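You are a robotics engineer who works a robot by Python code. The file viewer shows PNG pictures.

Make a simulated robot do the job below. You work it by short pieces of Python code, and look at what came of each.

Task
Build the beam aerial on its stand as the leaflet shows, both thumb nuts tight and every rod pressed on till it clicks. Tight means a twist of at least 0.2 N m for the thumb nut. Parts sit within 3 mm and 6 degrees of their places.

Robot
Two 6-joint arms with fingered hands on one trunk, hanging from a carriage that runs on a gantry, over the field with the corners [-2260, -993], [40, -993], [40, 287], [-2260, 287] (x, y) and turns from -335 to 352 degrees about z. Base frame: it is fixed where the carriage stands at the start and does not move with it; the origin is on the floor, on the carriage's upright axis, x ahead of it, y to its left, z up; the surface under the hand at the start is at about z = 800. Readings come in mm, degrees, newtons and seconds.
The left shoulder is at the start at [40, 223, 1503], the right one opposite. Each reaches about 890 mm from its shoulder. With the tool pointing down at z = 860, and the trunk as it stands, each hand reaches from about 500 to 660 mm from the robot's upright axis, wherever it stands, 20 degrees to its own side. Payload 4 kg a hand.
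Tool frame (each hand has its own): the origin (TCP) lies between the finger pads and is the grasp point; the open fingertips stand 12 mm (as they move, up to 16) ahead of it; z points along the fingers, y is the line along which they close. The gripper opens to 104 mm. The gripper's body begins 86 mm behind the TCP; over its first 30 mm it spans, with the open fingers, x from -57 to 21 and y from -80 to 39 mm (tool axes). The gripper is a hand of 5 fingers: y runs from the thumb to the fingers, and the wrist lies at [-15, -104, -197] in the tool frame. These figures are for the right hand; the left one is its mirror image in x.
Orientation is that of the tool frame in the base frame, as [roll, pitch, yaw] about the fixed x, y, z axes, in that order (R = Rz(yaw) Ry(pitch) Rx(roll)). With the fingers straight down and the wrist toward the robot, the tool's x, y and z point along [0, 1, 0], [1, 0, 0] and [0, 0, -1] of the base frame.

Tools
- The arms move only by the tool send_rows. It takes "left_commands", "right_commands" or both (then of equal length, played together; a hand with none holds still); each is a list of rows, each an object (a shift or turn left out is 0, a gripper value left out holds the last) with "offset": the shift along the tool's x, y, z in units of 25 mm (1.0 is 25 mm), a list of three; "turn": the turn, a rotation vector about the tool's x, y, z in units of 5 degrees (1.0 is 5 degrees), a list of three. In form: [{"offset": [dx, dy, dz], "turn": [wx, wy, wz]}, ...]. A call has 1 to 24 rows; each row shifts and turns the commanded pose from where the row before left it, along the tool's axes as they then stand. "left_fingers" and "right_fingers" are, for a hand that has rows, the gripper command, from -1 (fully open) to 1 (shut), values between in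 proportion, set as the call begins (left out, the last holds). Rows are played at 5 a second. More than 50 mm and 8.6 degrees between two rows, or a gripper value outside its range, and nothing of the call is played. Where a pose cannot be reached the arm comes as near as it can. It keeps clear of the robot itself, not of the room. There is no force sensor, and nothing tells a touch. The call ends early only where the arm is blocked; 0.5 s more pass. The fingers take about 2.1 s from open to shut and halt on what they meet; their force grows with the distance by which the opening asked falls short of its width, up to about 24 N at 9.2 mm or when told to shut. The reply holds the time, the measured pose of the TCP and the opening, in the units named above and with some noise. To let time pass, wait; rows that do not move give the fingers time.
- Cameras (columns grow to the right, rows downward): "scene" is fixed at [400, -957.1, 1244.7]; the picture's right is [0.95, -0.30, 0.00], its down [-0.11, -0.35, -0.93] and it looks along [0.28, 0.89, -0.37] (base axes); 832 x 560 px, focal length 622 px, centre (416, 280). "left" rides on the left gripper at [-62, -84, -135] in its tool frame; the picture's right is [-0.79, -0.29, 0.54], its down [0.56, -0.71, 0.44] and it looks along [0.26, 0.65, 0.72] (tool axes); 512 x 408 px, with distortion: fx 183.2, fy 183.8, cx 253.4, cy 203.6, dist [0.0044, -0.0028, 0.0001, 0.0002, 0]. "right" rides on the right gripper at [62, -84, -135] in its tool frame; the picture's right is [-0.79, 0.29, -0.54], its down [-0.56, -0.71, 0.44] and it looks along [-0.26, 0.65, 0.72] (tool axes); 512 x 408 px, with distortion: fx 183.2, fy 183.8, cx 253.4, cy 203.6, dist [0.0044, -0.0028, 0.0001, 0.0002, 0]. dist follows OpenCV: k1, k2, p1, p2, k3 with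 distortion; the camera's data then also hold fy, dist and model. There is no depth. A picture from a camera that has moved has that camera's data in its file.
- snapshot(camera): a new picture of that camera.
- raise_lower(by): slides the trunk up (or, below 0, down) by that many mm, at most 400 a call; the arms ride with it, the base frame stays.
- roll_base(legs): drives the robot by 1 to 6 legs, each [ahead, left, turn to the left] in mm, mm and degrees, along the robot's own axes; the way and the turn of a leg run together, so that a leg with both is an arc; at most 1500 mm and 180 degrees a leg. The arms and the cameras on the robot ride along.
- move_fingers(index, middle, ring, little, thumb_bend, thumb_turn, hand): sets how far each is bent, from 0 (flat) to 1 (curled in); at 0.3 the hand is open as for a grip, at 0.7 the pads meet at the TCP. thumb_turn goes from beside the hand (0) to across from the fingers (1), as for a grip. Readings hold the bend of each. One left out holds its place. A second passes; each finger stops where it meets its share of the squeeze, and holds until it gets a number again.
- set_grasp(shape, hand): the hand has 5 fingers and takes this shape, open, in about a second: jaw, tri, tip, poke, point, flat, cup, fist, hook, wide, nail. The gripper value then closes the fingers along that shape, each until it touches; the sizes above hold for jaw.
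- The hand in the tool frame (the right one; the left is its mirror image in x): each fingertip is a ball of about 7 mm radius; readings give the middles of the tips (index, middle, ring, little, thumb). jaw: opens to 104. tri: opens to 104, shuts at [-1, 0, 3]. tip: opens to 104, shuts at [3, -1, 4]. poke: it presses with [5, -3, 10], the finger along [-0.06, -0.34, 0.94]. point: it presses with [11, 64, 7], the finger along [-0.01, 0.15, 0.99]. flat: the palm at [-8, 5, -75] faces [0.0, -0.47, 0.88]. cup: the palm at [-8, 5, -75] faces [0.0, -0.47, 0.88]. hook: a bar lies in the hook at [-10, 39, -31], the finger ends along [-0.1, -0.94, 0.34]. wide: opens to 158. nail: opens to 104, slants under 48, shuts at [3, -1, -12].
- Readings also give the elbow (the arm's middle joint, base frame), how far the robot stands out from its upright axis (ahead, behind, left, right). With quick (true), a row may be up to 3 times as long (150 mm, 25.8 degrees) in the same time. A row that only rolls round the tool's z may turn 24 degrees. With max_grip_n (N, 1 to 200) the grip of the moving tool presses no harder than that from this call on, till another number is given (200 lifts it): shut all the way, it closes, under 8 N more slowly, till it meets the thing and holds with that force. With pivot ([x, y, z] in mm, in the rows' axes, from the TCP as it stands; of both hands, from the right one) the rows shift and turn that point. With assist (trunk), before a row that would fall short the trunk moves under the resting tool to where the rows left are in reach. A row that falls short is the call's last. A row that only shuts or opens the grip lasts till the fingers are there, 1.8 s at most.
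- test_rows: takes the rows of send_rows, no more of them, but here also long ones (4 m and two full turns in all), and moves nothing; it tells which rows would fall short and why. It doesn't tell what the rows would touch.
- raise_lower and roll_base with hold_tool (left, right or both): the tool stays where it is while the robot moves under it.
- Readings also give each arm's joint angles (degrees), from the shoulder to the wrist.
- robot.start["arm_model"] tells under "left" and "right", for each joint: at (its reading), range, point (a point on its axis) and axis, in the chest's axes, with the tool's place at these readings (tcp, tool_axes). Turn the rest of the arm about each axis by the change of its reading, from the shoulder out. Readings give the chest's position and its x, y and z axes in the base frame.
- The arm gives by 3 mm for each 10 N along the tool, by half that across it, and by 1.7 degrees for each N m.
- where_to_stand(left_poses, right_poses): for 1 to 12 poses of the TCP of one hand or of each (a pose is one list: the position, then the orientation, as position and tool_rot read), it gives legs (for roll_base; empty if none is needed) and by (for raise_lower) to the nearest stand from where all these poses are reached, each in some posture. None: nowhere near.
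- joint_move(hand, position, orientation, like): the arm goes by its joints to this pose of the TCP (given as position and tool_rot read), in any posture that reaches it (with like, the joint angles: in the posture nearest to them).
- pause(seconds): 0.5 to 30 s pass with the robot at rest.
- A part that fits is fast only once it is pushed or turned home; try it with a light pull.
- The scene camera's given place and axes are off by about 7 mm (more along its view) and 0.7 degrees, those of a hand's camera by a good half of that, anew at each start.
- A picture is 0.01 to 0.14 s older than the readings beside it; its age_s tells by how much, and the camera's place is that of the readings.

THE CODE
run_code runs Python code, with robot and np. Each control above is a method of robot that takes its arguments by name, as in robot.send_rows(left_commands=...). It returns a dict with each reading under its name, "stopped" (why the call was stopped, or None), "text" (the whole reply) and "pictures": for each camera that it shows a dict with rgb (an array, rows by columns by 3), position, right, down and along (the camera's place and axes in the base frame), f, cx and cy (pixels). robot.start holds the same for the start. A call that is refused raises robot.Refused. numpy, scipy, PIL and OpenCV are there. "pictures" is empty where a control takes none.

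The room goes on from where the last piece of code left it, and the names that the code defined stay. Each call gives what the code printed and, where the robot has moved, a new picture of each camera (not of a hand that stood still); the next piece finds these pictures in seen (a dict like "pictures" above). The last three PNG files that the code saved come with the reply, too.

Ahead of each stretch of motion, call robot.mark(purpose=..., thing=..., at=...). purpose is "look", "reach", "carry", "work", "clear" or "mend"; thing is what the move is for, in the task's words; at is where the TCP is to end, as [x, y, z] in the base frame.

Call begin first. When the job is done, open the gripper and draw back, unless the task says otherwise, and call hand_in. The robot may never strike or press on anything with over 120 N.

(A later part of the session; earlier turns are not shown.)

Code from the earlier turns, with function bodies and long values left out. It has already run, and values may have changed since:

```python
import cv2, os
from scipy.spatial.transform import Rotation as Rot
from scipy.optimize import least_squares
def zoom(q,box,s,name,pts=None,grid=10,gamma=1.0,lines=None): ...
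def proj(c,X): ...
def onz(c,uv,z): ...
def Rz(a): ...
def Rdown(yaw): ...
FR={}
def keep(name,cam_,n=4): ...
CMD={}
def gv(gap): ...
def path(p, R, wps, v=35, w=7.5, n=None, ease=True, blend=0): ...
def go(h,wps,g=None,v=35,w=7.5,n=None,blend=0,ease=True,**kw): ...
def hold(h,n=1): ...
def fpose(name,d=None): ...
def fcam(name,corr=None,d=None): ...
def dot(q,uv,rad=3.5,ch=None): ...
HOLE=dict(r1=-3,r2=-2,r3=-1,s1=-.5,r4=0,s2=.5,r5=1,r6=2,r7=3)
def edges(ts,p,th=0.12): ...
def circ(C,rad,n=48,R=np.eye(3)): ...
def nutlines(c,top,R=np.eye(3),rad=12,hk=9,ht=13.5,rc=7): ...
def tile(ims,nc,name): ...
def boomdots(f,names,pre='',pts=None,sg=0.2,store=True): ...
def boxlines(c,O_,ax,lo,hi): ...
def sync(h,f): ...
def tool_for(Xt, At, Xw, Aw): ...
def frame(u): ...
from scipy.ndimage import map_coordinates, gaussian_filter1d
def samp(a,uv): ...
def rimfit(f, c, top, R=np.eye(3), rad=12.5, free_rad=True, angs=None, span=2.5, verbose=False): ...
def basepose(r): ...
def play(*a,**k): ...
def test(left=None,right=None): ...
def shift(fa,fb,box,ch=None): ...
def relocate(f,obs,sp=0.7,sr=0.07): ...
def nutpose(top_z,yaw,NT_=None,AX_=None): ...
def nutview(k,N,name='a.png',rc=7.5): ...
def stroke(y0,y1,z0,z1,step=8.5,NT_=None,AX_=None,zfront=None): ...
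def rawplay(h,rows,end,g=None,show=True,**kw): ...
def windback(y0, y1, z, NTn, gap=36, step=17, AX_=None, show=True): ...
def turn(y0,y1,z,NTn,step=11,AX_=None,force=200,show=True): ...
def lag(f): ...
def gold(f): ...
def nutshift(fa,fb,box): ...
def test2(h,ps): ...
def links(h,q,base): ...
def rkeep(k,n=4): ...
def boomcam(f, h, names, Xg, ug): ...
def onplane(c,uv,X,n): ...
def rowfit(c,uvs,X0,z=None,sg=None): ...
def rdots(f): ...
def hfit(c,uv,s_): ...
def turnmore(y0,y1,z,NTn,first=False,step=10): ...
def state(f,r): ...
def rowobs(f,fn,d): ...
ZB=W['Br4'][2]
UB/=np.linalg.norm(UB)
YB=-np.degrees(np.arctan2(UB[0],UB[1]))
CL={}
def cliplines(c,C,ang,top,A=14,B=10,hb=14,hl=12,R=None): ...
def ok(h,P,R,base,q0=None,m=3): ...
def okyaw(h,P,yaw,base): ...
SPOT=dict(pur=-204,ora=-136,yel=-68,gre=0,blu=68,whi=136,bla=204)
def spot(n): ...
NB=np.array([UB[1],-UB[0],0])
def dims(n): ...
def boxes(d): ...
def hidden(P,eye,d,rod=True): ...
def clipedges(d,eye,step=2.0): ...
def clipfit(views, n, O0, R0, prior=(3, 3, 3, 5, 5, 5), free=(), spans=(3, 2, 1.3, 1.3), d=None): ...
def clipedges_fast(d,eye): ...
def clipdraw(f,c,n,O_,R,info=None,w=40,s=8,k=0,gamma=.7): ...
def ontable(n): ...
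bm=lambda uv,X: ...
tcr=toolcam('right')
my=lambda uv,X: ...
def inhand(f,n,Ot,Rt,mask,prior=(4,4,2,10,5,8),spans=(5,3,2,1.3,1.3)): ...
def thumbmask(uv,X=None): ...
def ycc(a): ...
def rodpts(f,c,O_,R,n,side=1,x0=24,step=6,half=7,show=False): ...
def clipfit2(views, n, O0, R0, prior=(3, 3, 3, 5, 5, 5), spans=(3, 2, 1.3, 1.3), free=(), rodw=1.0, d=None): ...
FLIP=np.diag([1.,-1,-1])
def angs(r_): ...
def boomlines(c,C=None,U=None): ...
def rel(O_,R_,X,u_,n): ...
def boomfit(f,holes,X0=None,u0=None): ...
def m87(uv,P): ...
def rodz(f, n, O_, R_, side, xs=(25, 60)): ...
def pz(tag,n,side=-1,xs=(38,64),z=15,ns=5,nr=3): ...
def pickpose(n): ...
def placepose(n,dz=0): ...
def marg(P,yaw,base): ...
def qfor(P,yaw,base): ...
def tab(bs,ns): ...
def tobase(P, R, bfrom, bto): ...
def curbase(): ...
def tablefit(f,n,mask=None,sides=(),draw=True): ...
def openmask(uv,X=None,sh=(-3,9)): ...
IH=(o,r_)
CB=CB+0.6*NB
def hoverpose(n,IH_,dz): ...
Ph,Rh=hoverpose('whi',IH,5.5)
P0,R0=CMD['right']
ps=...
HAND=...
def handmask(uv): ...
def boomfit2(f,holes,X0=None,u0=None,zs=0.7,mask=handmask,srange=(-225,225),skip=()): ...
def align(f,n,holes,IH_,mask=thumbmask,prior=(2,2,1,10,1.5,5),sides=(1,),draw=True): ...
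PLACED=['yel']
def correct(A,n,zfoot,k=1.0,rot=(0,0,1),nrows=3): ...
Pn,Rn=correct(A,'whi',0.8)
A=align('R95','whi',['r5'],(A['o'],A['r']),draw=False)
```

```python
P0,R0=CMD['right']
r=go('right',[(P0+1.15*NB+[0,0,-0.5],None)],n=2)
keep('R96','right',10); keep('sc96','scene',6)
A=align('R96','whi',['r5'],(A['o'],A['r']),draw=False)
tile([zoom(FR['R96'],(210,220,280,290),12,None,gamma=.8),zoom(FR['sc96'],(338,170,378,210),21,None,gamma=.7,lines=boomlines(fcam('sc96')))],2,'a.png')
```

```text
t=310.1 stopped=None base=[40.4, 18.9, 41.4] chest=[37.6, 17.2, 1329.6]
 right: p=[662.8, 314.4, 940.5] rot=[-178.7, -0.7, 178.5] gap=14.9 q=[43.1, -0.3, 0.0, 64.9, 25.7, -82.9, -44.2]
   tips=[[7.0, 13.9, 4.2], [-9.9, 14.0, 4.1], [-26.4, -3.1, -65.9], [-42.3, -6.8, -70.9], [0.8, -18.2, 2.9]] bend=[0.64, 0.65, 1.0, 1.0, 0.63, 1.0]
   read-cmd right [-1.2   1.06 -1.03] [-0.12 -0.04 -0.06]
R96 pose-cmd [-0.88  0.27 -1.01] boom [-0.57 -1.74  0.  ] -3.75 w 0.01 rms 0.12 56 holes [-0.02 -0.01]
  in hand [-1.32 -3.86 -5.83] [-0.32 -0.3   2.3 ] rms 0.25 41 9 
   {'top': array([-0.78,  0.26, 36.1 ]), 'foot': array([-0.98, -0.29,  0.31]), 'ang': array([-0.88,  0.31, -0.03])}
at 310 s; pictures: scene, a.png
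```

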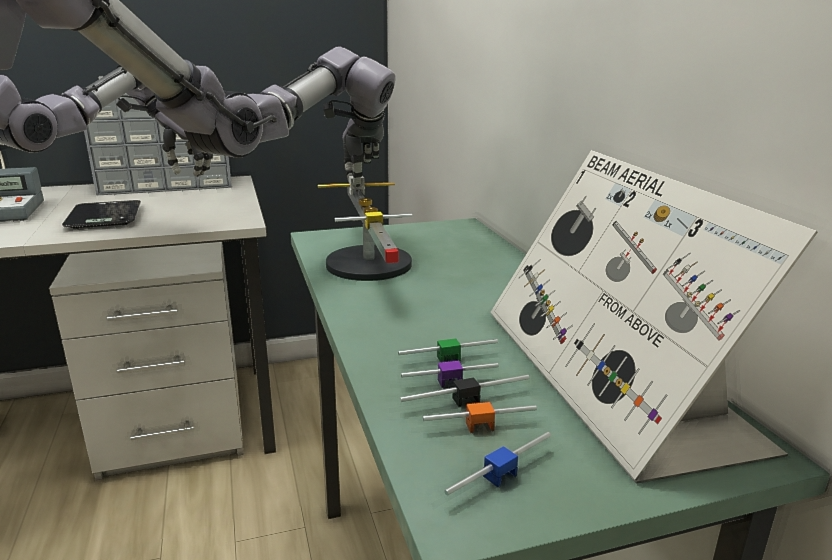

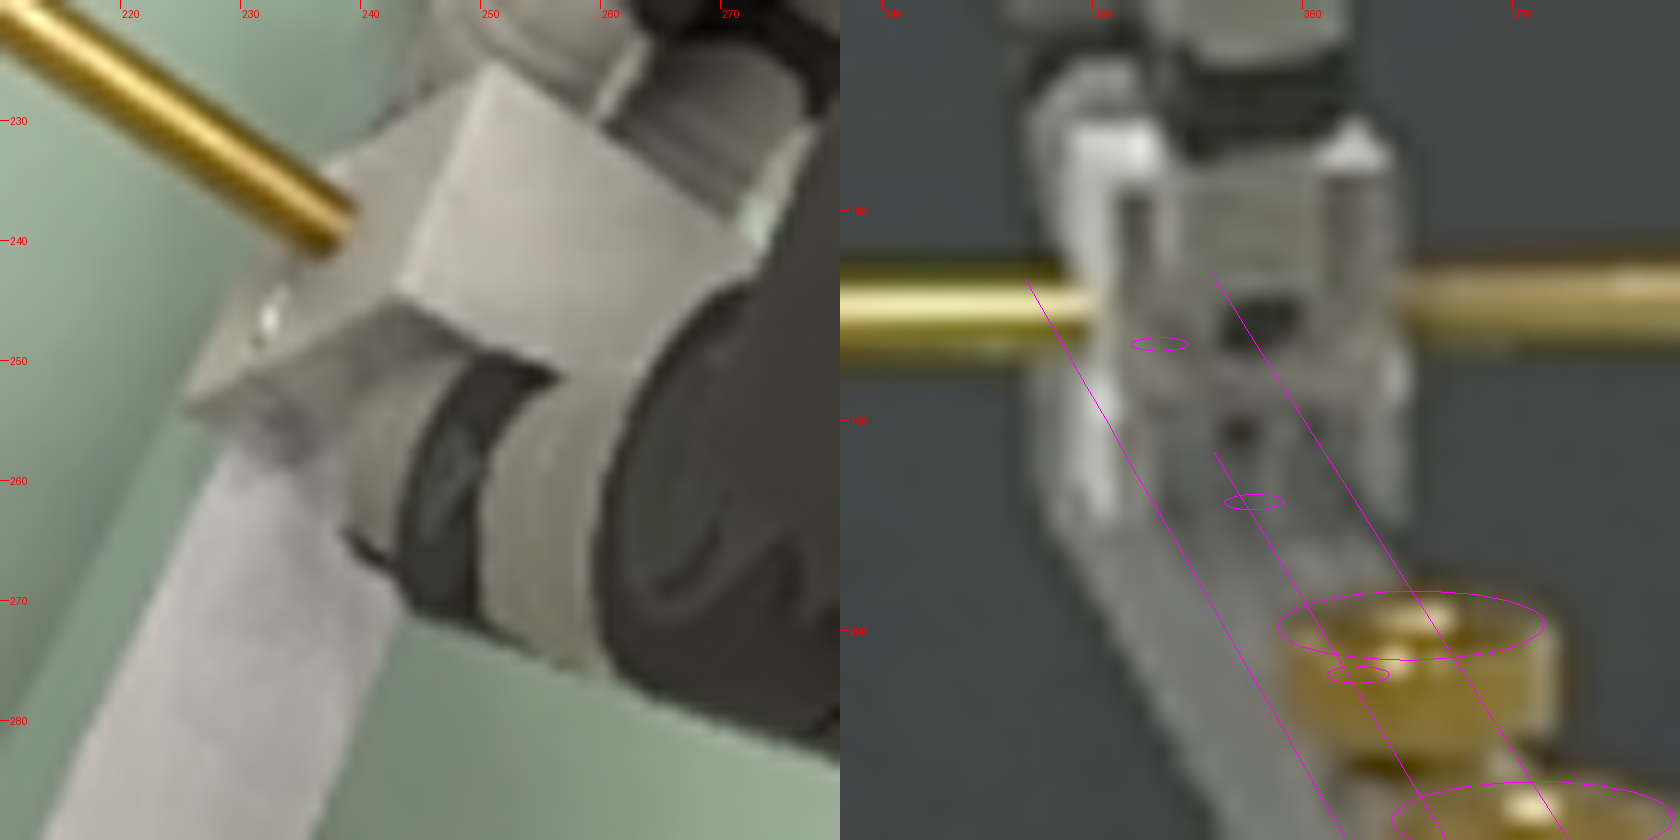

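```python
P0,R0=CMD['right']
P1=P0+0.9*NB+0.2*UB+[0,0,-0.2]
ps=[(P1,R0)]+path(P1,R0,[(P1+[0,0,-7.5],None)],n=4)
r=play(right=ps)
keep('R97','right',10); keep('sc97','scene',6)
A=align('R97','whi',['r5'],(A['o'],A['r']),draw=False)
tile([zoom(FR['R97'],(210,220,280,290),12,None,gamma=.8),zoom(FR['sc97'],(338,170,378,210),21,None,gamma=.7)],2,'a.png')
```

```text
t=311.4 stopped=None base=[40.4, 18.9, 41.4] chest=[37.6, 17.1, 1329.7]
 right: p=[664.4, 314.6, 934.4] rot=[-178.7, -0.7, 178.4] gap=16.2 q=[43.2, -0.2, 0.0, 63.4, 25.8, -81.8, -44.8]
   tips=[[7.0, 13.9, 4.2], [-9.9, 14.0, 4.1], [-26.4, -3.1, -65.9], [-42.3, -6.8, -70.9], [-0.5, -17.4, 2.2]] bend=[0.64, 0.65, 1.0, 1.0, 0.61, 1.0]
   read-cmd right [-0.52  1.12  0.57] [-0.12 -0.04 -0.16]
R97 pose-cmd [-0.17  0.55  0.11] boom [-0.59 -1.78  0.  ] -3.83 w 0.01 rms 0.13 54 holes [0. 0.]
  in hand [-1.65 -3.51 -6.04] [1.27 0.53 2.19] rms 0.27 41 9 
   {'top': array([ 0.96,  1.2 , 29.71]), 'foot': array([ 0.25, -0.4 , -6.04]), 'ang': array([-2.57,  1.13,  0.13])}
at 311 s; pictures: scene, right, a.png
```

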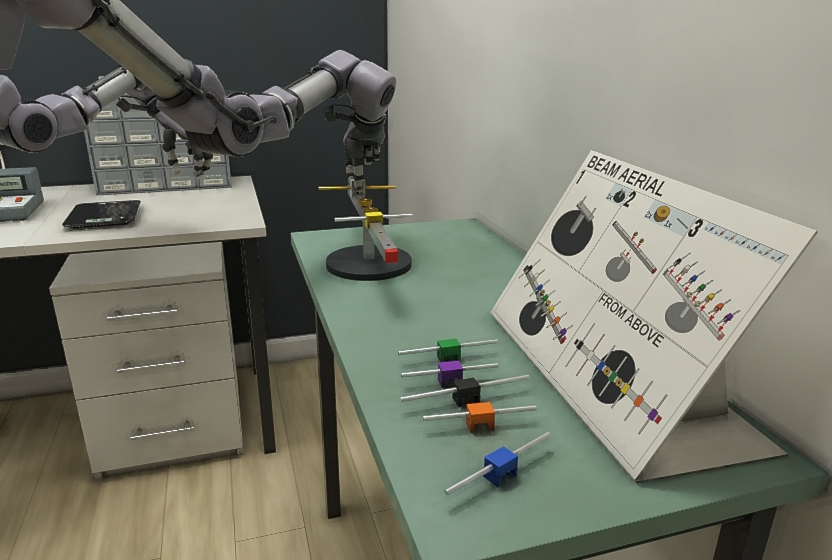

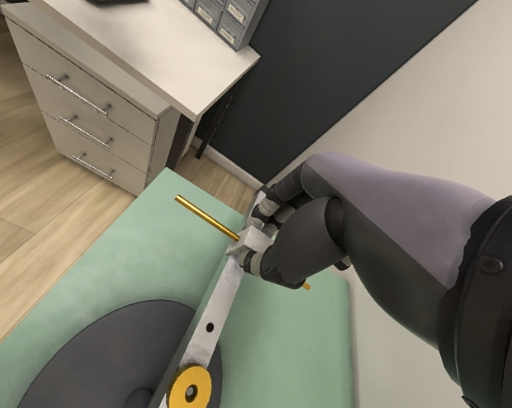

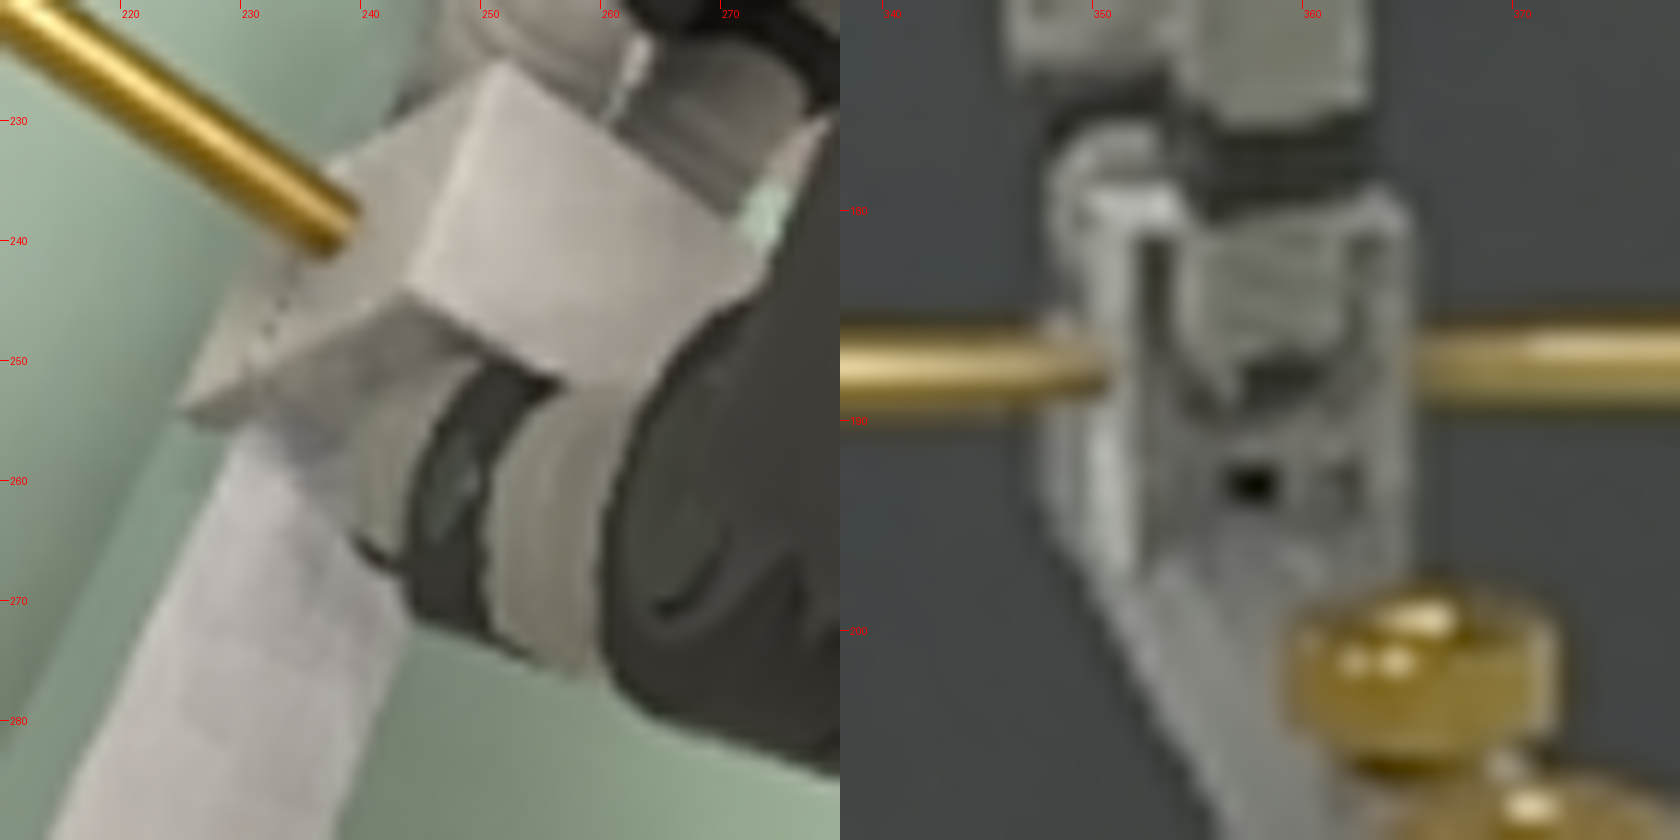

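```python
P0,R0=CMD['right']
robot.mark(purpose='work',thing='white rod clip',at=[float(x) for x in P0+[0,0,-8.5]])
r=go('right',[(P0-0.6*UB-0.2*NB+[0,0,-8.8],None)],n=5)
keep('R98','right',10); keep('sc98','scene',6)
A=align('R98','whi',['r5'],(A['o'],A['r']),draw=False)
def rodtop(f,n,z,side=-1,xs=(38,64)):
    h=z
    for it in range(3): h=rodz(f,n,spot(n)+[0,0,h],Rz(YB),side,xs)
    return round(h,2)
print([rodtop(f,'whi',z) for f,z in [('sc94',40),('sc95',37),('sc96',36),('sc97',30),('sc98',24)]],[rodtop(f,'yel',14) for f in ['sc94','sc97','sc98']])
tile([zoom(FR['R98'],(210,220,280,290),12,None,gamma=.8),zoom(FR['sc98'],(338,170,378,210),21,None,gamma=.7)],2,'a.png')
```

```text
t=312.9 stopped=None base=[40.4, 18.9, 41.4] chest=[37.7, 17.2, 1329.7]
 right: p=[662.8, 313.2, 927.8] rot=[-178.8, -0.6, 178.5] gap=17.1 q=[42.7, -0.2, 0.0, 63.1, 26.0, -80.9, -45.3]
   tips=[[6.5, 12.9, 3.9], [-10.8, 12.9, 2.8], [-26.4, -3.1, -65.9], [-42.3, -6.8, -70.9], [-0.5, -17.4, 2.2]] bend=[0.65, 0.66, 1.0, 1.0, 0.61, 1.0]
   read-cmd right [-1.88  0.31  2.77] [-0.03 -0.14 -0.07]
R98 pose-cmd [-1.55  0.2   2.43] boom [-1.5  -1.7  -0.01] -3.92 w -0.02 rms 0.14 52 holes [0.01 0.  ]
  in hand [-1.72 -3.9  -6.01] [-0.78 -0.65  1.75] rms 0.29 40 9 
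   {'top': array([ 0.18, -0.32, 23.22]), 'foot': array([  0.23,  -0.51, -12.58]), 'ang': array([-0.29, -0.07,  0.71])}
[np.float64(41.95), np.float64(37.81), np.float64(37.39), np.float64(31.95), np.float64(24.44)] [np.float64(13.64), np.float64(13.62), np.float64(13.72)]
at 313 s; pictures: scene, right, a.png
```

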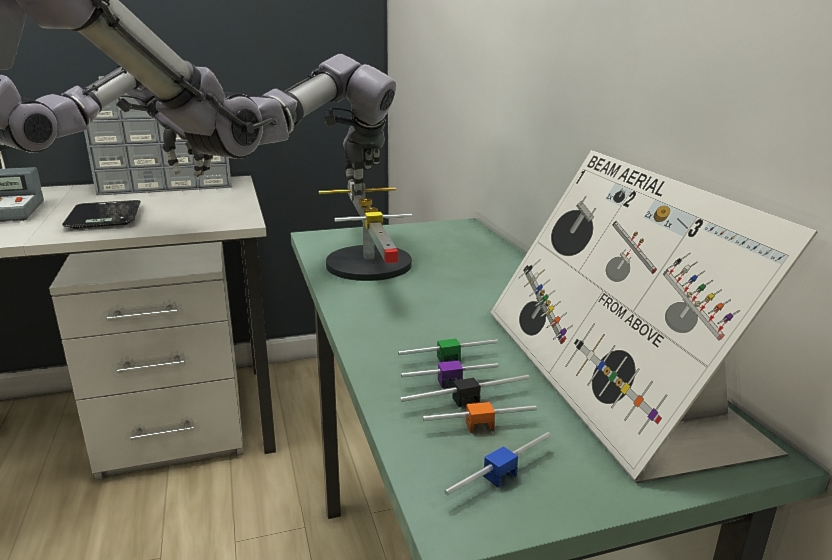

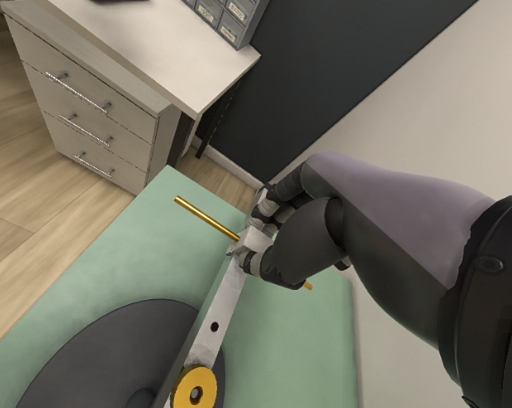

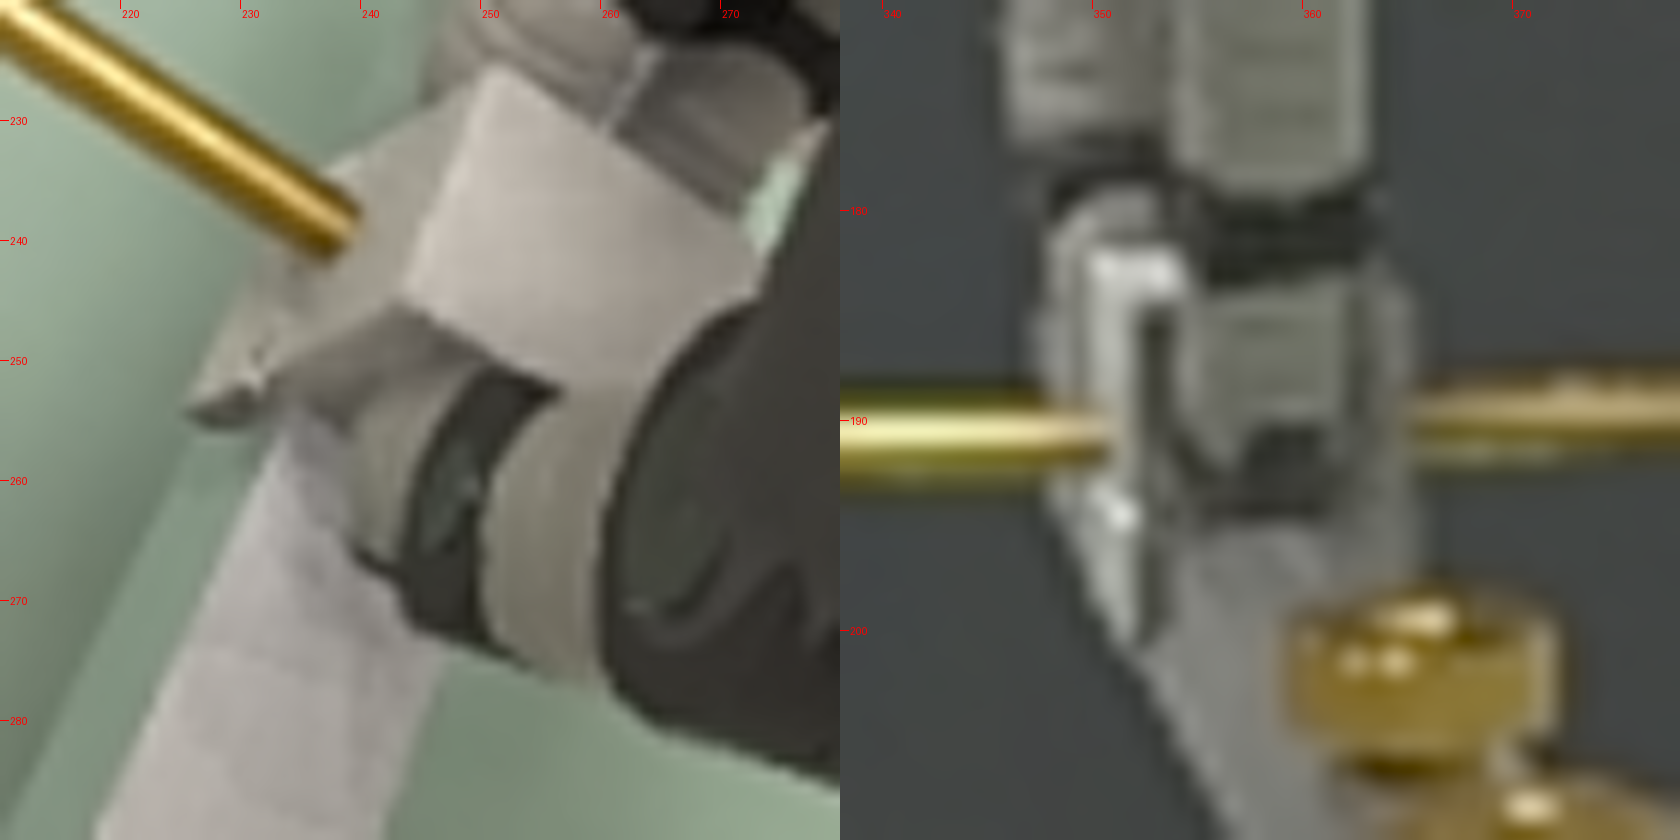

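```python
P0,R0=CMD['right']
ps=[(P0+[0,0,2.5],R0)]+path(P0+[0,0,2.5],R0,[(P0+[0,0,7.5],None)],n=3)
r=play(right=ps,rf=1,max_grip_n=2)
keep('R99','right',6); keep('sc99','scene',6)
print('white',rodtop('sc98','whi',24),rodtop('sc99','whi',24),'yellow',rodtop('sc99','yel',14),fpose('R99')[0]-fpose('R98')[0])
tile([zoom(FR['R99'],(210,220,280,290),12,None,gamma=.8),zoom(FR['sc99'],(338,170,378,210),21,None,gamma=.7)],2,'a.png')
```

```text
t=314.2 stopped=None base=[40.4, 18.9, 41.4] chest=[37.4, 17.2, 1329.6]
 right: p=[664.2, 313.5, 931.1] rot=[-178.7, -0.7, 178.5] gap=15.6 q=[42.8, -0.1, 0.0, 63.5, 26.0, -81.6, -45.0]
   tips=[[7.6, 14.7, 4.7], [-10.0, 15.3, 5.0], [-27.4, -5.3, -60.9], [-42.2, -9.1, -66.9], [0.3, -19.0, 2.5]] bend=[0.63, 0.64, 0.99, 1.0, 0.62, 1.0]
   read-cmd right [-0.48  0.61 -1.43] [-0.12 -0.04 -0.06]
white 24.44 24.36 yellow 13.78 [ 0.49 -0.85  2.99]
at 314 s; pictures: scene, right, a.png
```

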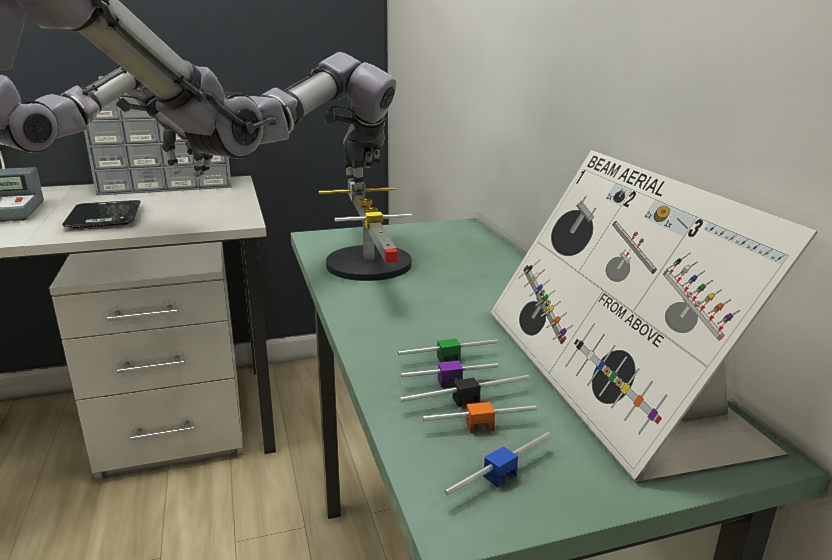

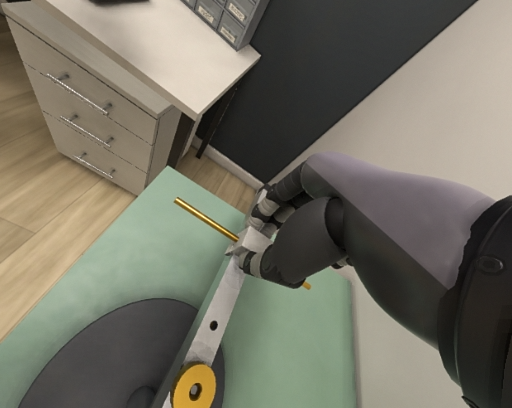

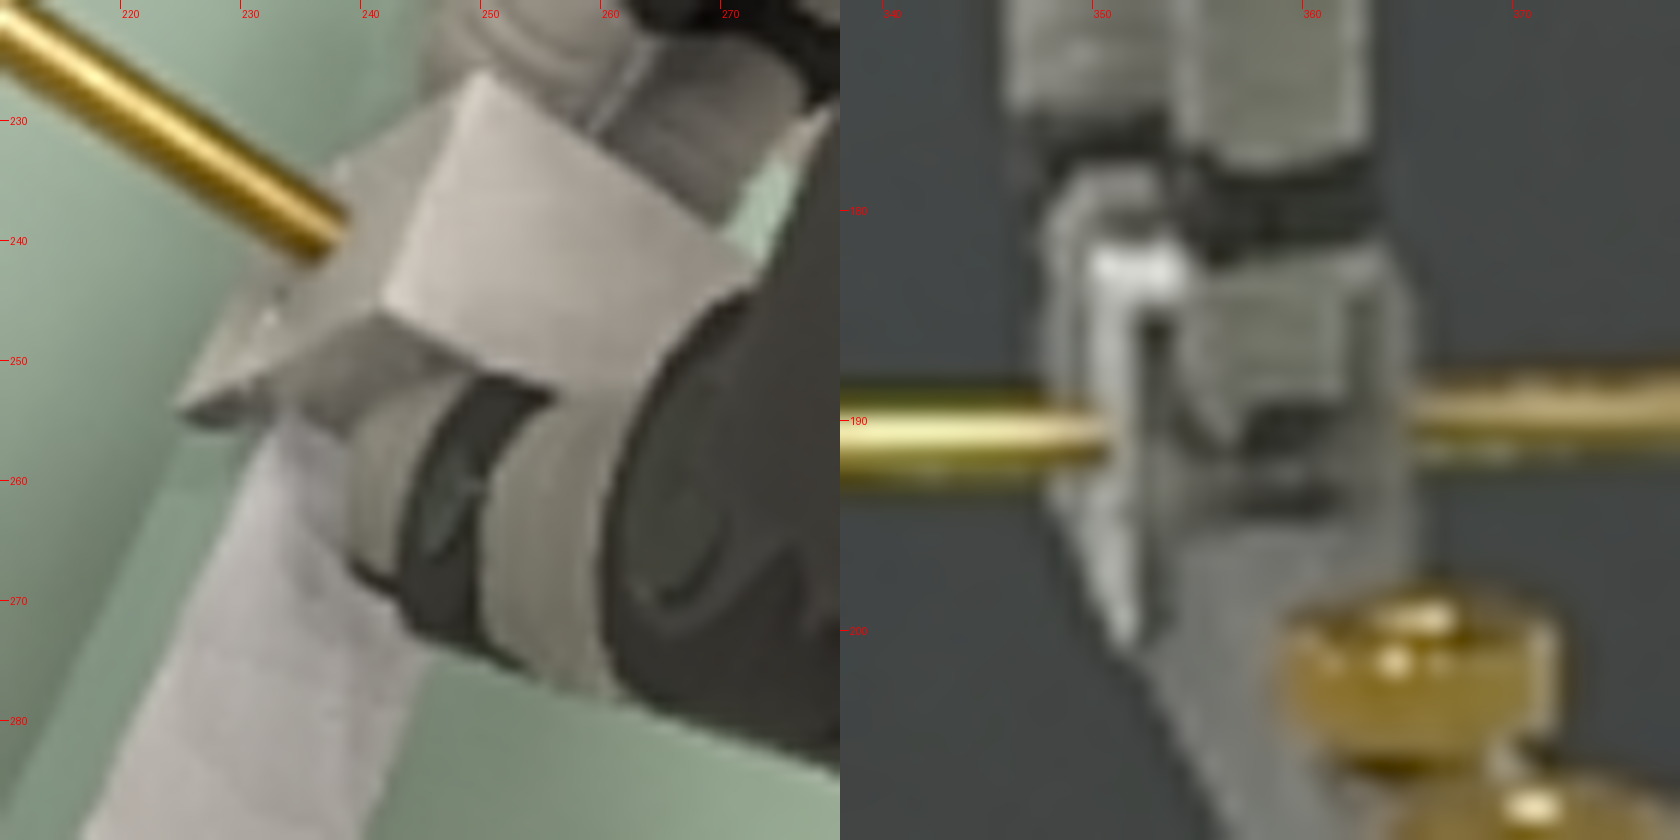

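```python
PLACED=['yel','whi']
b=curbase()
def zmax(x,y,yaw):
    z=820
    while z<1000:
        q,e=qfor(np.array([x,y,z+5]),yaw,b)
        if e>.5 or q[1]>88: break
        z+=5
    return z
for yaw in (86,95):
  for x in (660,677,695,710):
    print(yaw,x,[(y,zmax(x,y,yaw)) for y in (-390,-330,-285,-226,-180,-135,-98)])
# leaflet plane from the hand picture
c=fcam('R91'); print([onz(c,uv,800.3) for uv in [(309,283),(299,400)]])
c=fcam('sc99'); print([onz(c,uv,800.3) for uv in [(492,313),(638,477)]])
```

```text
86 660 [(-390, 900), (-330, 875), (-285, 865), (-226, 865), (-180, 880), (-135, 900), (-98, 925)]
86 677 [(-390, 820), (-330, 890), (-285, 880), (-226, 885), (-180, 895), (-135, 915), (-98, 945)]
86 695 [(-390, 820), (-330, 910), (-285, 900), (-226, 900), (-180, 915), (-135, 940), (-98, 970)]
86 710 [(-390, 820), (-330, 930), (-285, 920), (-226, 920), (-180, 935), (-135, 960), (-98, 1000)]
95 660 [(-390, 820), (-330, 890), (-285, 880), (-226, 880), (-180, 895), (-135, 915), (-98, 945)]
95 677 [(-390, 820), (-330, 910), (-285, 900), (-226, 900), (-180, 915), (-135, 940), (-98, 970)]
95 695 [(-390, 820), (-330, 930), (-285, 920), (-226, 925), (-180, 940), (-135, 965), (-98, 1000)]
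95 710 [(-390, 820), (-330, 820), (-285, 945), (-226, 945), (-180, 960), (-135, 995), (-98, 1000)]
[array([ 798.22, -105.68,  800.3 ]), array([ 789.93, -237.52,  800.3 ])]
[array([801.4 , -98.52, 800.3 ]), array([ 785.51, -517.  ,  800.3 ])]
at 314 s; pictures: none, as the robot has not moved
```

```python
P0,R0=CMD['right']
def grippose(n,O_=None,a=None,depth=0.5,dy=0.3,dyaw=0.3):
    O_=ontable(n)[0] if O_ is None else O_; a=CL[n]['ang'] if a is None else a
    Rg=Rdown(90+a+dyaw); return O_-Rg@np.array([-1.2,dy,depth]),Rg
Pg,Rg=grippose('gre')
robot.mark(purpose='clear',thing='white rod clip',at=[float(x) for x in P0+[0,0,30]])
r=play(right=hold('right',1)+path(P0,R0,[(P0+[0,0,24],None)],n=2,ease=False),rf=gv(32),max_grip_n=12,show=())
robot.mark(purpose='reach',thing='green rod clip',at=[float(x) for x in Pg])
P0,R0=CMD['right']
ps=path(P0,R0,[(np.array([664,270,968.]),None),(np.array([668,60,965.]),None),(np.array([694,-55,955.]),None),(np.array([704,-100,928.]),Rg),(np.array([692,-175,885.]),Rg),(Pg+[0,0,32],Rg)],v=42,blend=0.6)
print(len(ps),test(right=ps))
r=play(right=ps)
keep('R100','right',8); keep('sc100','scene',8)
Og,Rg_,ag,im1=tablefit('R100','gre',openmask,(-1,))
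Op,Rp_,ap,im2=tablefit('R100','pur',None,(-1,1))
tile([im1,im2],2,'a.png')
print('white',rodtop('sc100','whi',24),'yellow',rodtop('sc100','yel',14))
```

```text
t=316.1 stopped=None base=[40.4, 18.9, 41.4] chest=[37.7, 17.2, 1329.6]
   read-cmd right [ 0.22  0.21 -0.33] [-0.13 -0.14 -0.16]
15 every row is in reach
t=319.7 stopped=None base=[40.4, 18.9, 41.4] chest=[37.6, 17.2, 1329.6]
 right: p=[676.0, -226.0, 857.9] rot=[179.8, -0.1, 178.6] gap=32.3 q=[-24.0, 74.8, 0.0, 76.4, 123.6, -52.3, -85.4]
   tips=[[7.6, 23.0, 4.3], [-9.9, 23.4, 3.6], [-25.4, -7.9, -54.9], [-41.3, -8.8, -62.4], [-0.6, -24.5, 3.2]] bend=[0.58, 0.58, 0.95, 0.96, 0.58, 1.0]
   read-cmd right [-0.1  0.  -0.9] [0.2  0.09 0.08]
gre [ 677.47 -226.72  826.05] -1.76 was [ 677.31 -225.73  826.3 ] -1.78 rms 0.31 58 8
pur [ 657.53 -286.86  825.91] -4.45 was [ 659.47 -285.22  826.3 ] -4.42 rms 0.28 76 6
white 24.23 yellow 13.83
at 320 s; pictures: scene, right, a.png
```

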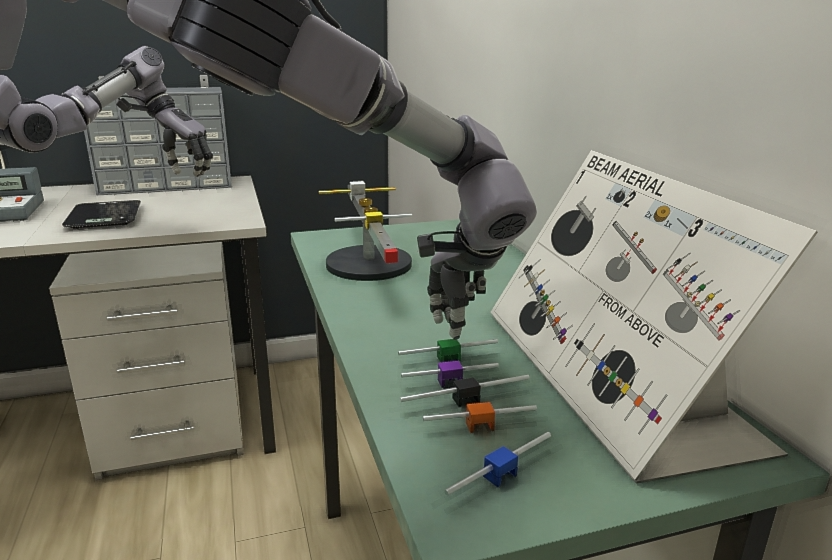

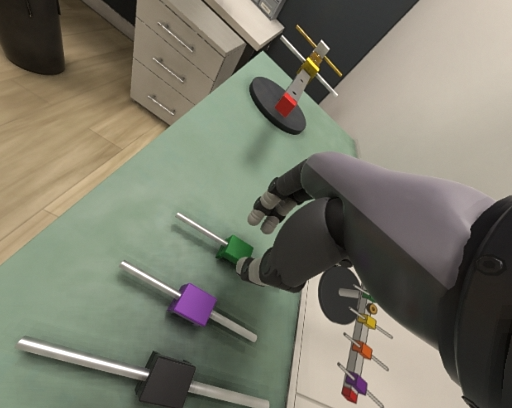

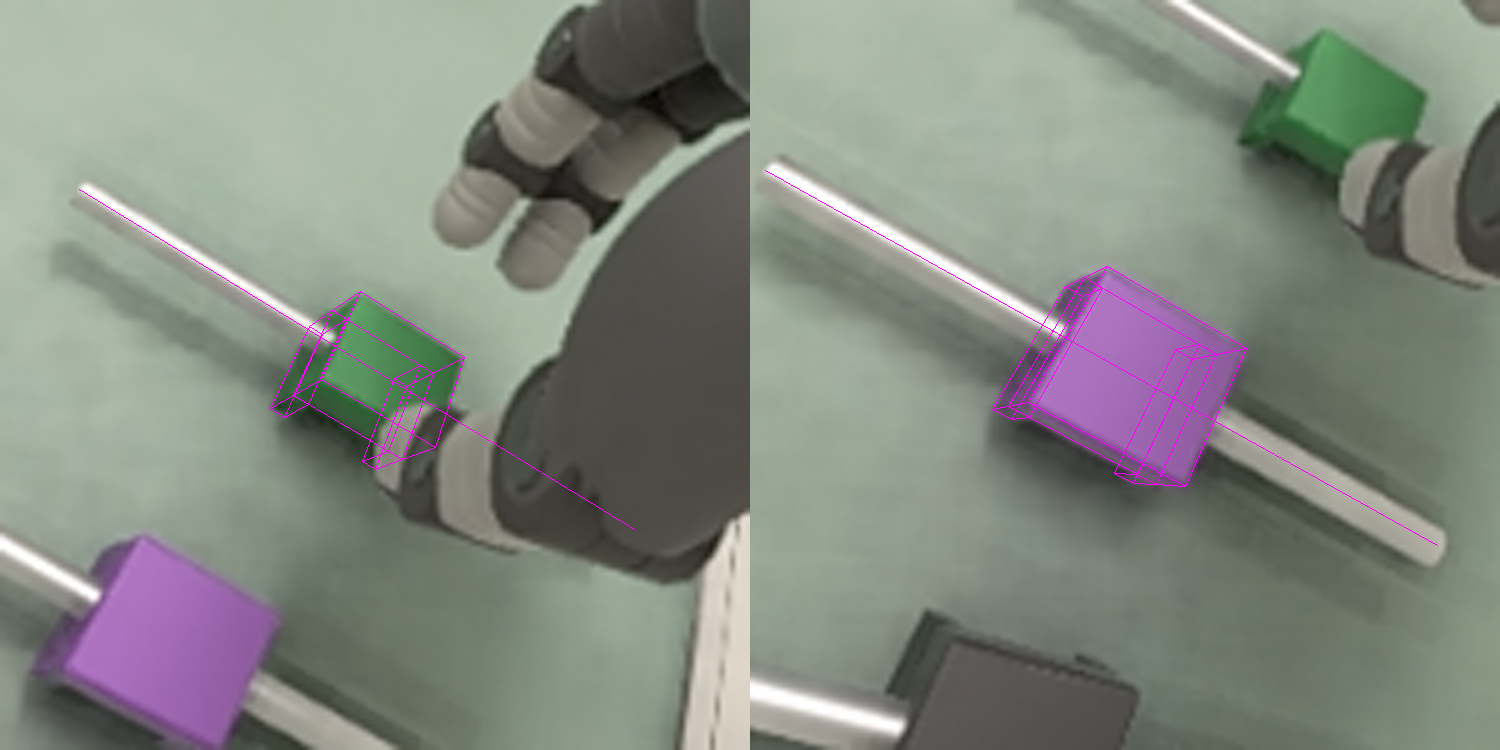

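```python
CL['pur']['c']=np.r_[Op[:2],820.3]; CL['pur']['ang']=ap
def Rx_(d): return Rot.from_rotvec([np.radians(d),0,0]).as_matrix()
Og[2]=826.3
Rg=Rdown(90+ag+0.3)@Rx_(-2); Pg=Og-Rg@np.array([-1.2,-0.5,0.6])+[0,0,1.0]
print(Pg)
r=go('right',[(Pg+[0,0,14],Rg),(Pg,Rg)],v=13)
keep('R101','right',6); p,R=fpose('R101'); Ot,Rt=R.T@(Og-p),R.T@Rg_@np.diag([-1.,-1,1]); print(Ot,angs(Rt))
o,r_,info=clipfit2([('R101',tcr,openmask,(1,))],'gre',Ot,Rt,prior=(3,3,1,.5,.5,3)); print(o,angs(r_))
clipdraw('R101',tcr,'gre',o,r_,info,w=60,s=7).save('a.png')
```

```text
[ 676.28 -226.22  827.92]
t=320.8 stopped=None base=[40.4, 18.9, 41.4] chest=[37.6, 17.2, 1329.6]
 right: p=[676.3, -226.9, 827.7] rot=[178.1, 0.0, 178.6] gap=32.3 q=[-16.5, 66.5, 0.0, 70.4, 116.3, -57.7, -87.7]
   tips=[[7.6, 23.0, 4.3], [-9.9, 23.4, 3.6], [-25.4, -7.9, -54.9], [-41.3, -8.8, -62.4], [-0.6, -24.5, 3.2]] bend=[0.58, 0.58, 0.95, 0.96, 0.58, 1.0]
   read-cmd right [ 0.02 -0.68 -0.22] [-0.1   0.    0.06]
[-1.07  0.12  0.7 ] [ 1.9  -0.14  0.36]
[-2.35  0.26  2.44] [ 1.92 -0.23  0.64]
at 321 s; pictures: scene, right, a.png
```

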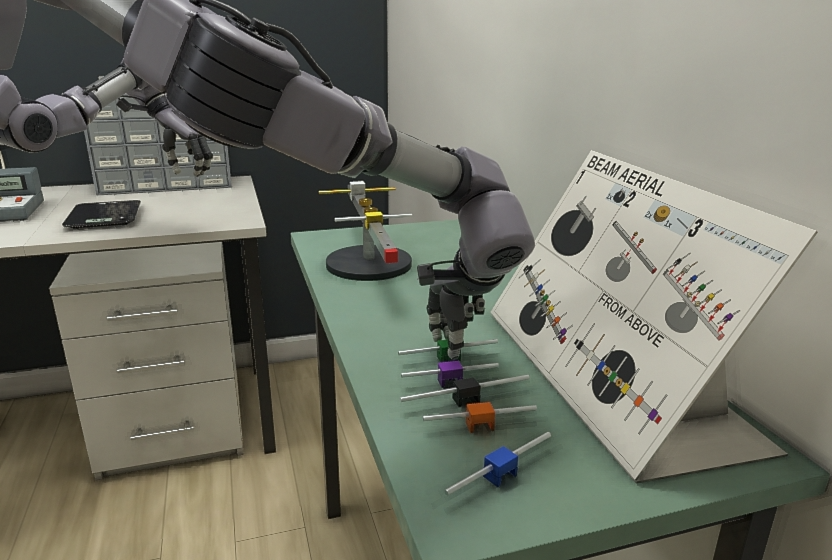

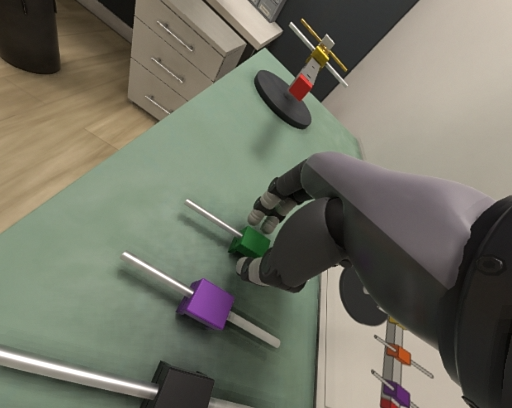

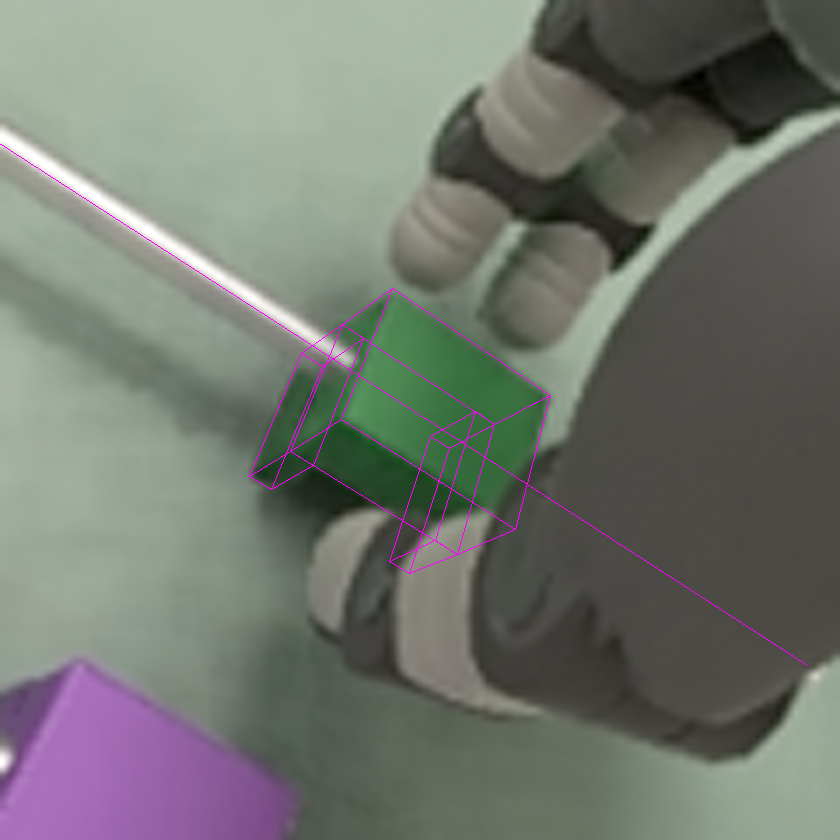

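```python
r=play(right=hold('right',1),rf=1,max_grip_n=12)
keep('R102','right',8)
o,r_,info=clipfit2([('R102',tcr,thumbmask,(1,))],'gre',np.array([-1.5,-1.5,1.1]),Rt,prior=(3,3,.6,10,1,5)); print(o,angs(r_),info['rms'],info['n'])
tile([clipdraw('R102',tcr,'gre',o,r_,info,w=70,s=7),zoom(FR['R102'],(220,215,280,275),16,None,gamma=.6,pts=info['pts'][0])],2,'a.png')
```

```text
t=322.3 stopped=None base=[40.4, 18.9, 41.4] chest=[37.6, 17.2, 1329.6]
 right: p=[676.2, -226.9, 827.6] rot=[178.1, 0.0, 178.6] gap=18.4 q=[-16.6, 66.5, 0.0, 70.5, 116.3, -57.6, -87.7]
   tips=[[7.4, 15.6, 3.4], [-9.6, 16.7, 3.8], [-25.4, -6.7, -60.1], [-41.8, -8.7, -66.0], [0.1, -14.4, 2.9]] bend=[0.63, 0.63, 0.98, 0.99, 0.63, 1.0]
   read-cmd right [-0.08 -0.68 -0.32] [-0.1   0.    0.06]
[-2.33 -0.31  1.13] [ 1.79 -0.42  0.29] 0.30822756602941587 40
at 322 s; pictures: scene, right, a.png
```

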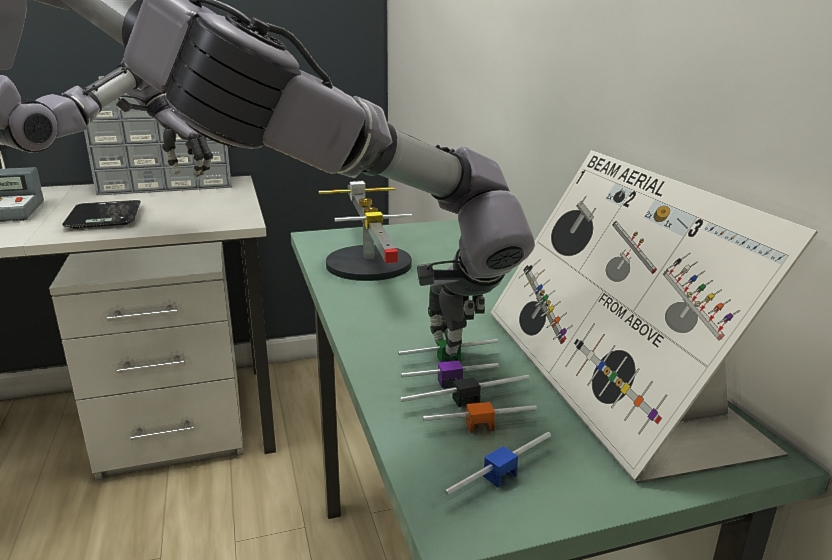

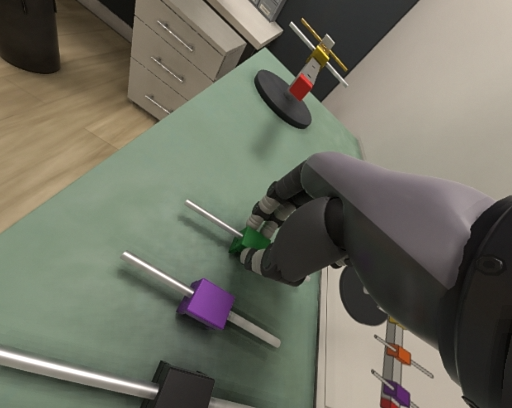

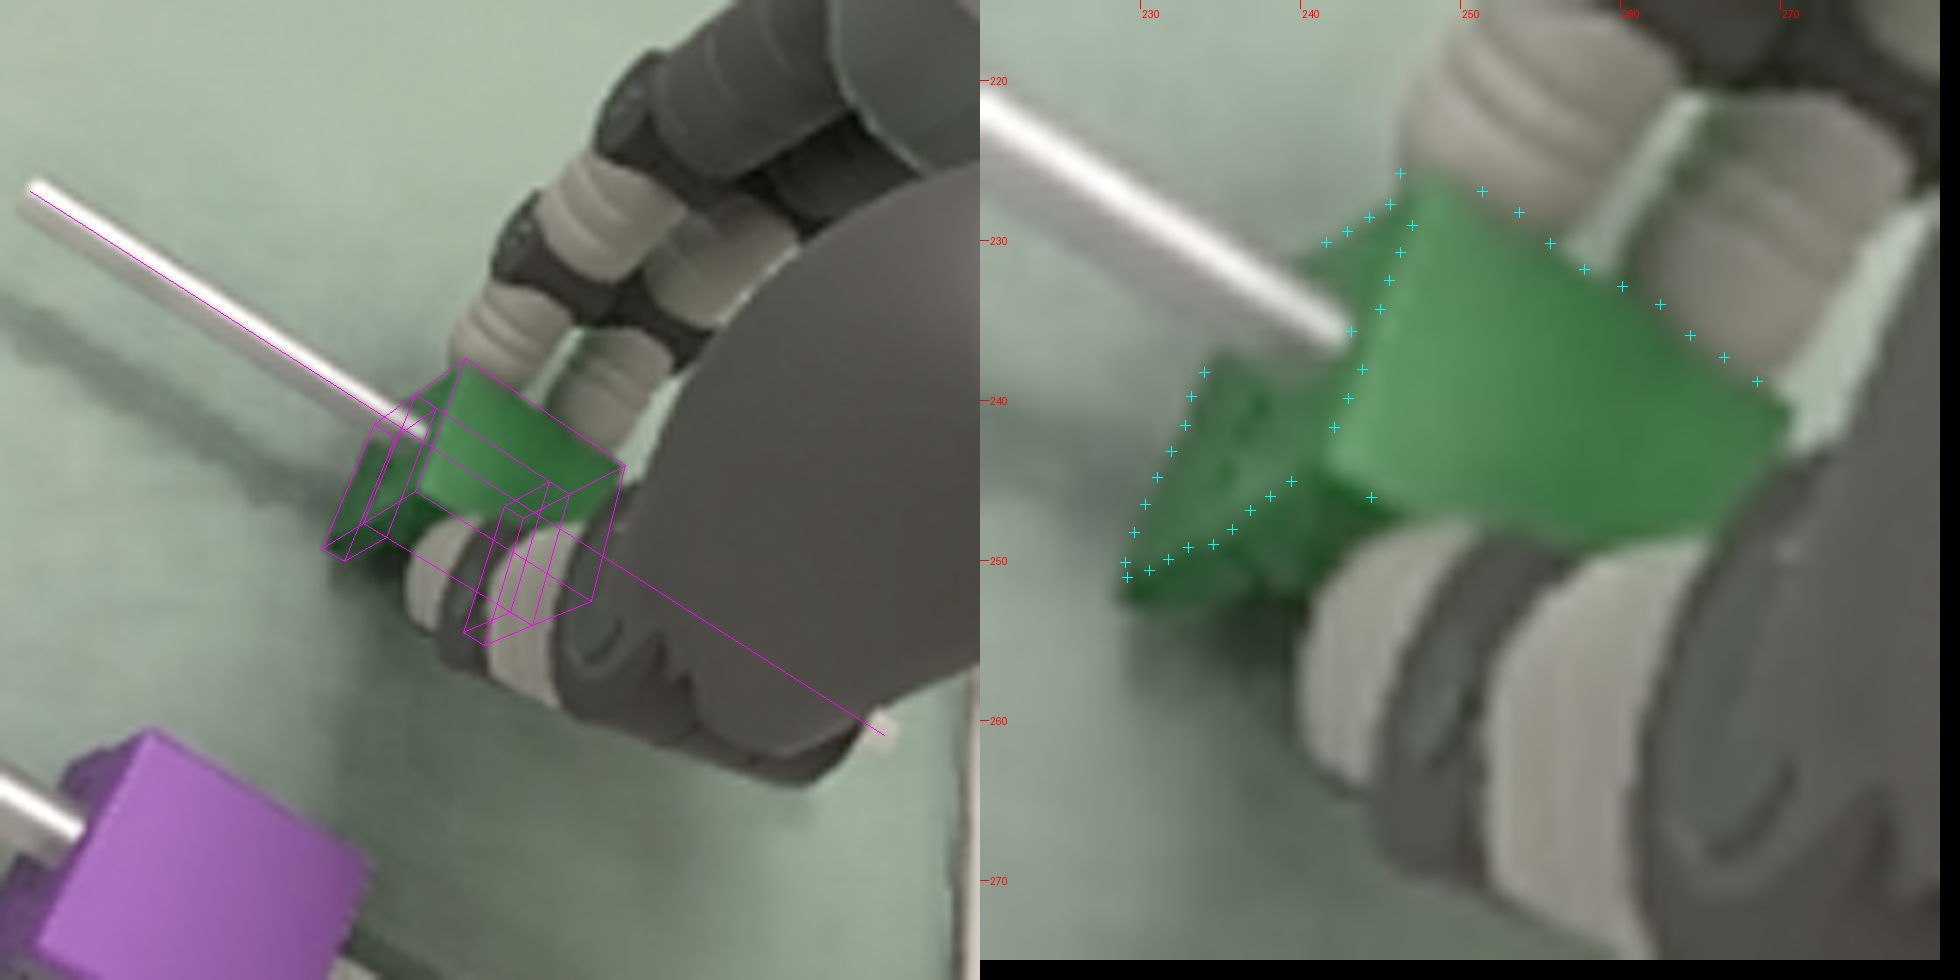

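```python
IH=(o,r_)
BIAS=-0.6*NB-2.0*UB+np.array([0,0,0.8])
Ph,Rh=hoverpose('gre',IH,3.0); Ph=Ph+BIAS; print(Ph,Rot.from_matrix(Rh).as_euler('xyz',degrees=True))
P0,R0=CMD['right']
robot.mark(purpose='carry',thing='green rod clip',at=[float(x) for x in Ph-[0,0,10]])
ps=path(P0,R0,[(P0+[0,0,10],None)],n=1,ease=False)
ps+=path(P0+[0,0,10],R0,[(np.array([684,-205,868.]),None),(np.array([702,-105,925.]),None),(np.array([692,-55,962.]),None),(np.array([664,70,972.]),Rh),(Ph+[-1,-25,32],Rh),(Ph+[0,0,16],Rh),(Ph+[0,0,4],Rh)],v=40,blend=0.5)+[(Ph+[0,0,1.3],Rh),(Ph,Rh)]
print(len(ps),test(right=ps)); print(np.array([p for p,R in ps]))
r=play(right=ps)
keep('R103','right',10); keep('sc103','scene',8)
tile([zoom(FR['R103'],(150,140,330,408),4,None,gamma=.7),zoom(FR['sc103'],(320,160,420,260),10,None,gamma=.6)],2,'a.png')
```

```text
[653.94 173.97 941.07] [178.21  -0.41 176.47]
16 every row is in reach
[[ 676.28 -226.22  837.92]
 [ 680.76 -213.76  855.35]
 [ 687.82 -183.77  880.1 ]
 [ 693.97 -149.61  899.57]
 [ 699.85 -115.47  919.15]
 [ 697.55  -82.76  941.46]
 [ 690.63  -49.11  961.02]
 [ 682.05  -10.59  965.55]
 [ 673.38   28.14  968.65]
 [ 665.     66.94  971.51]
 [ 658.92  106.25  972.49]
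 [ 654.    145.58  970.88]
 [ 653.81  170.82  956.  ]
 [ 653.94  173.97  945.07]
 [ 653.94  173.97  942.37]
 [ 653.94  173.97  941.07]]
t=325.8 stopped=None base=[40.4, 18.9, 41.4] chest=[37.6, 17.2, 1329.6]
 right: p=[653.7, 174.4, 940.6] rot=[178.2, -0.5, 176.6] gap=18.7 q=[23.2, 16.8, 0.0, 94.9, 43.5, -88.2, -37.2]
   tips=[[7.4, 15.6, 3.4], [-9.8, 16.5, 3.8], [-27.5, -5.6, -65.8], [-43.6, -7.1, -70.9], [-0.2, -16.2, 3.2]] bend=[0.63, 0.63, 1.0, 1.0, 0.63, 1.0]
   read-cmd right [-0.24  0.43 -0.47] [0.01 0.09 0.13]
at 326 s; pictures: scene, right, a.png
```

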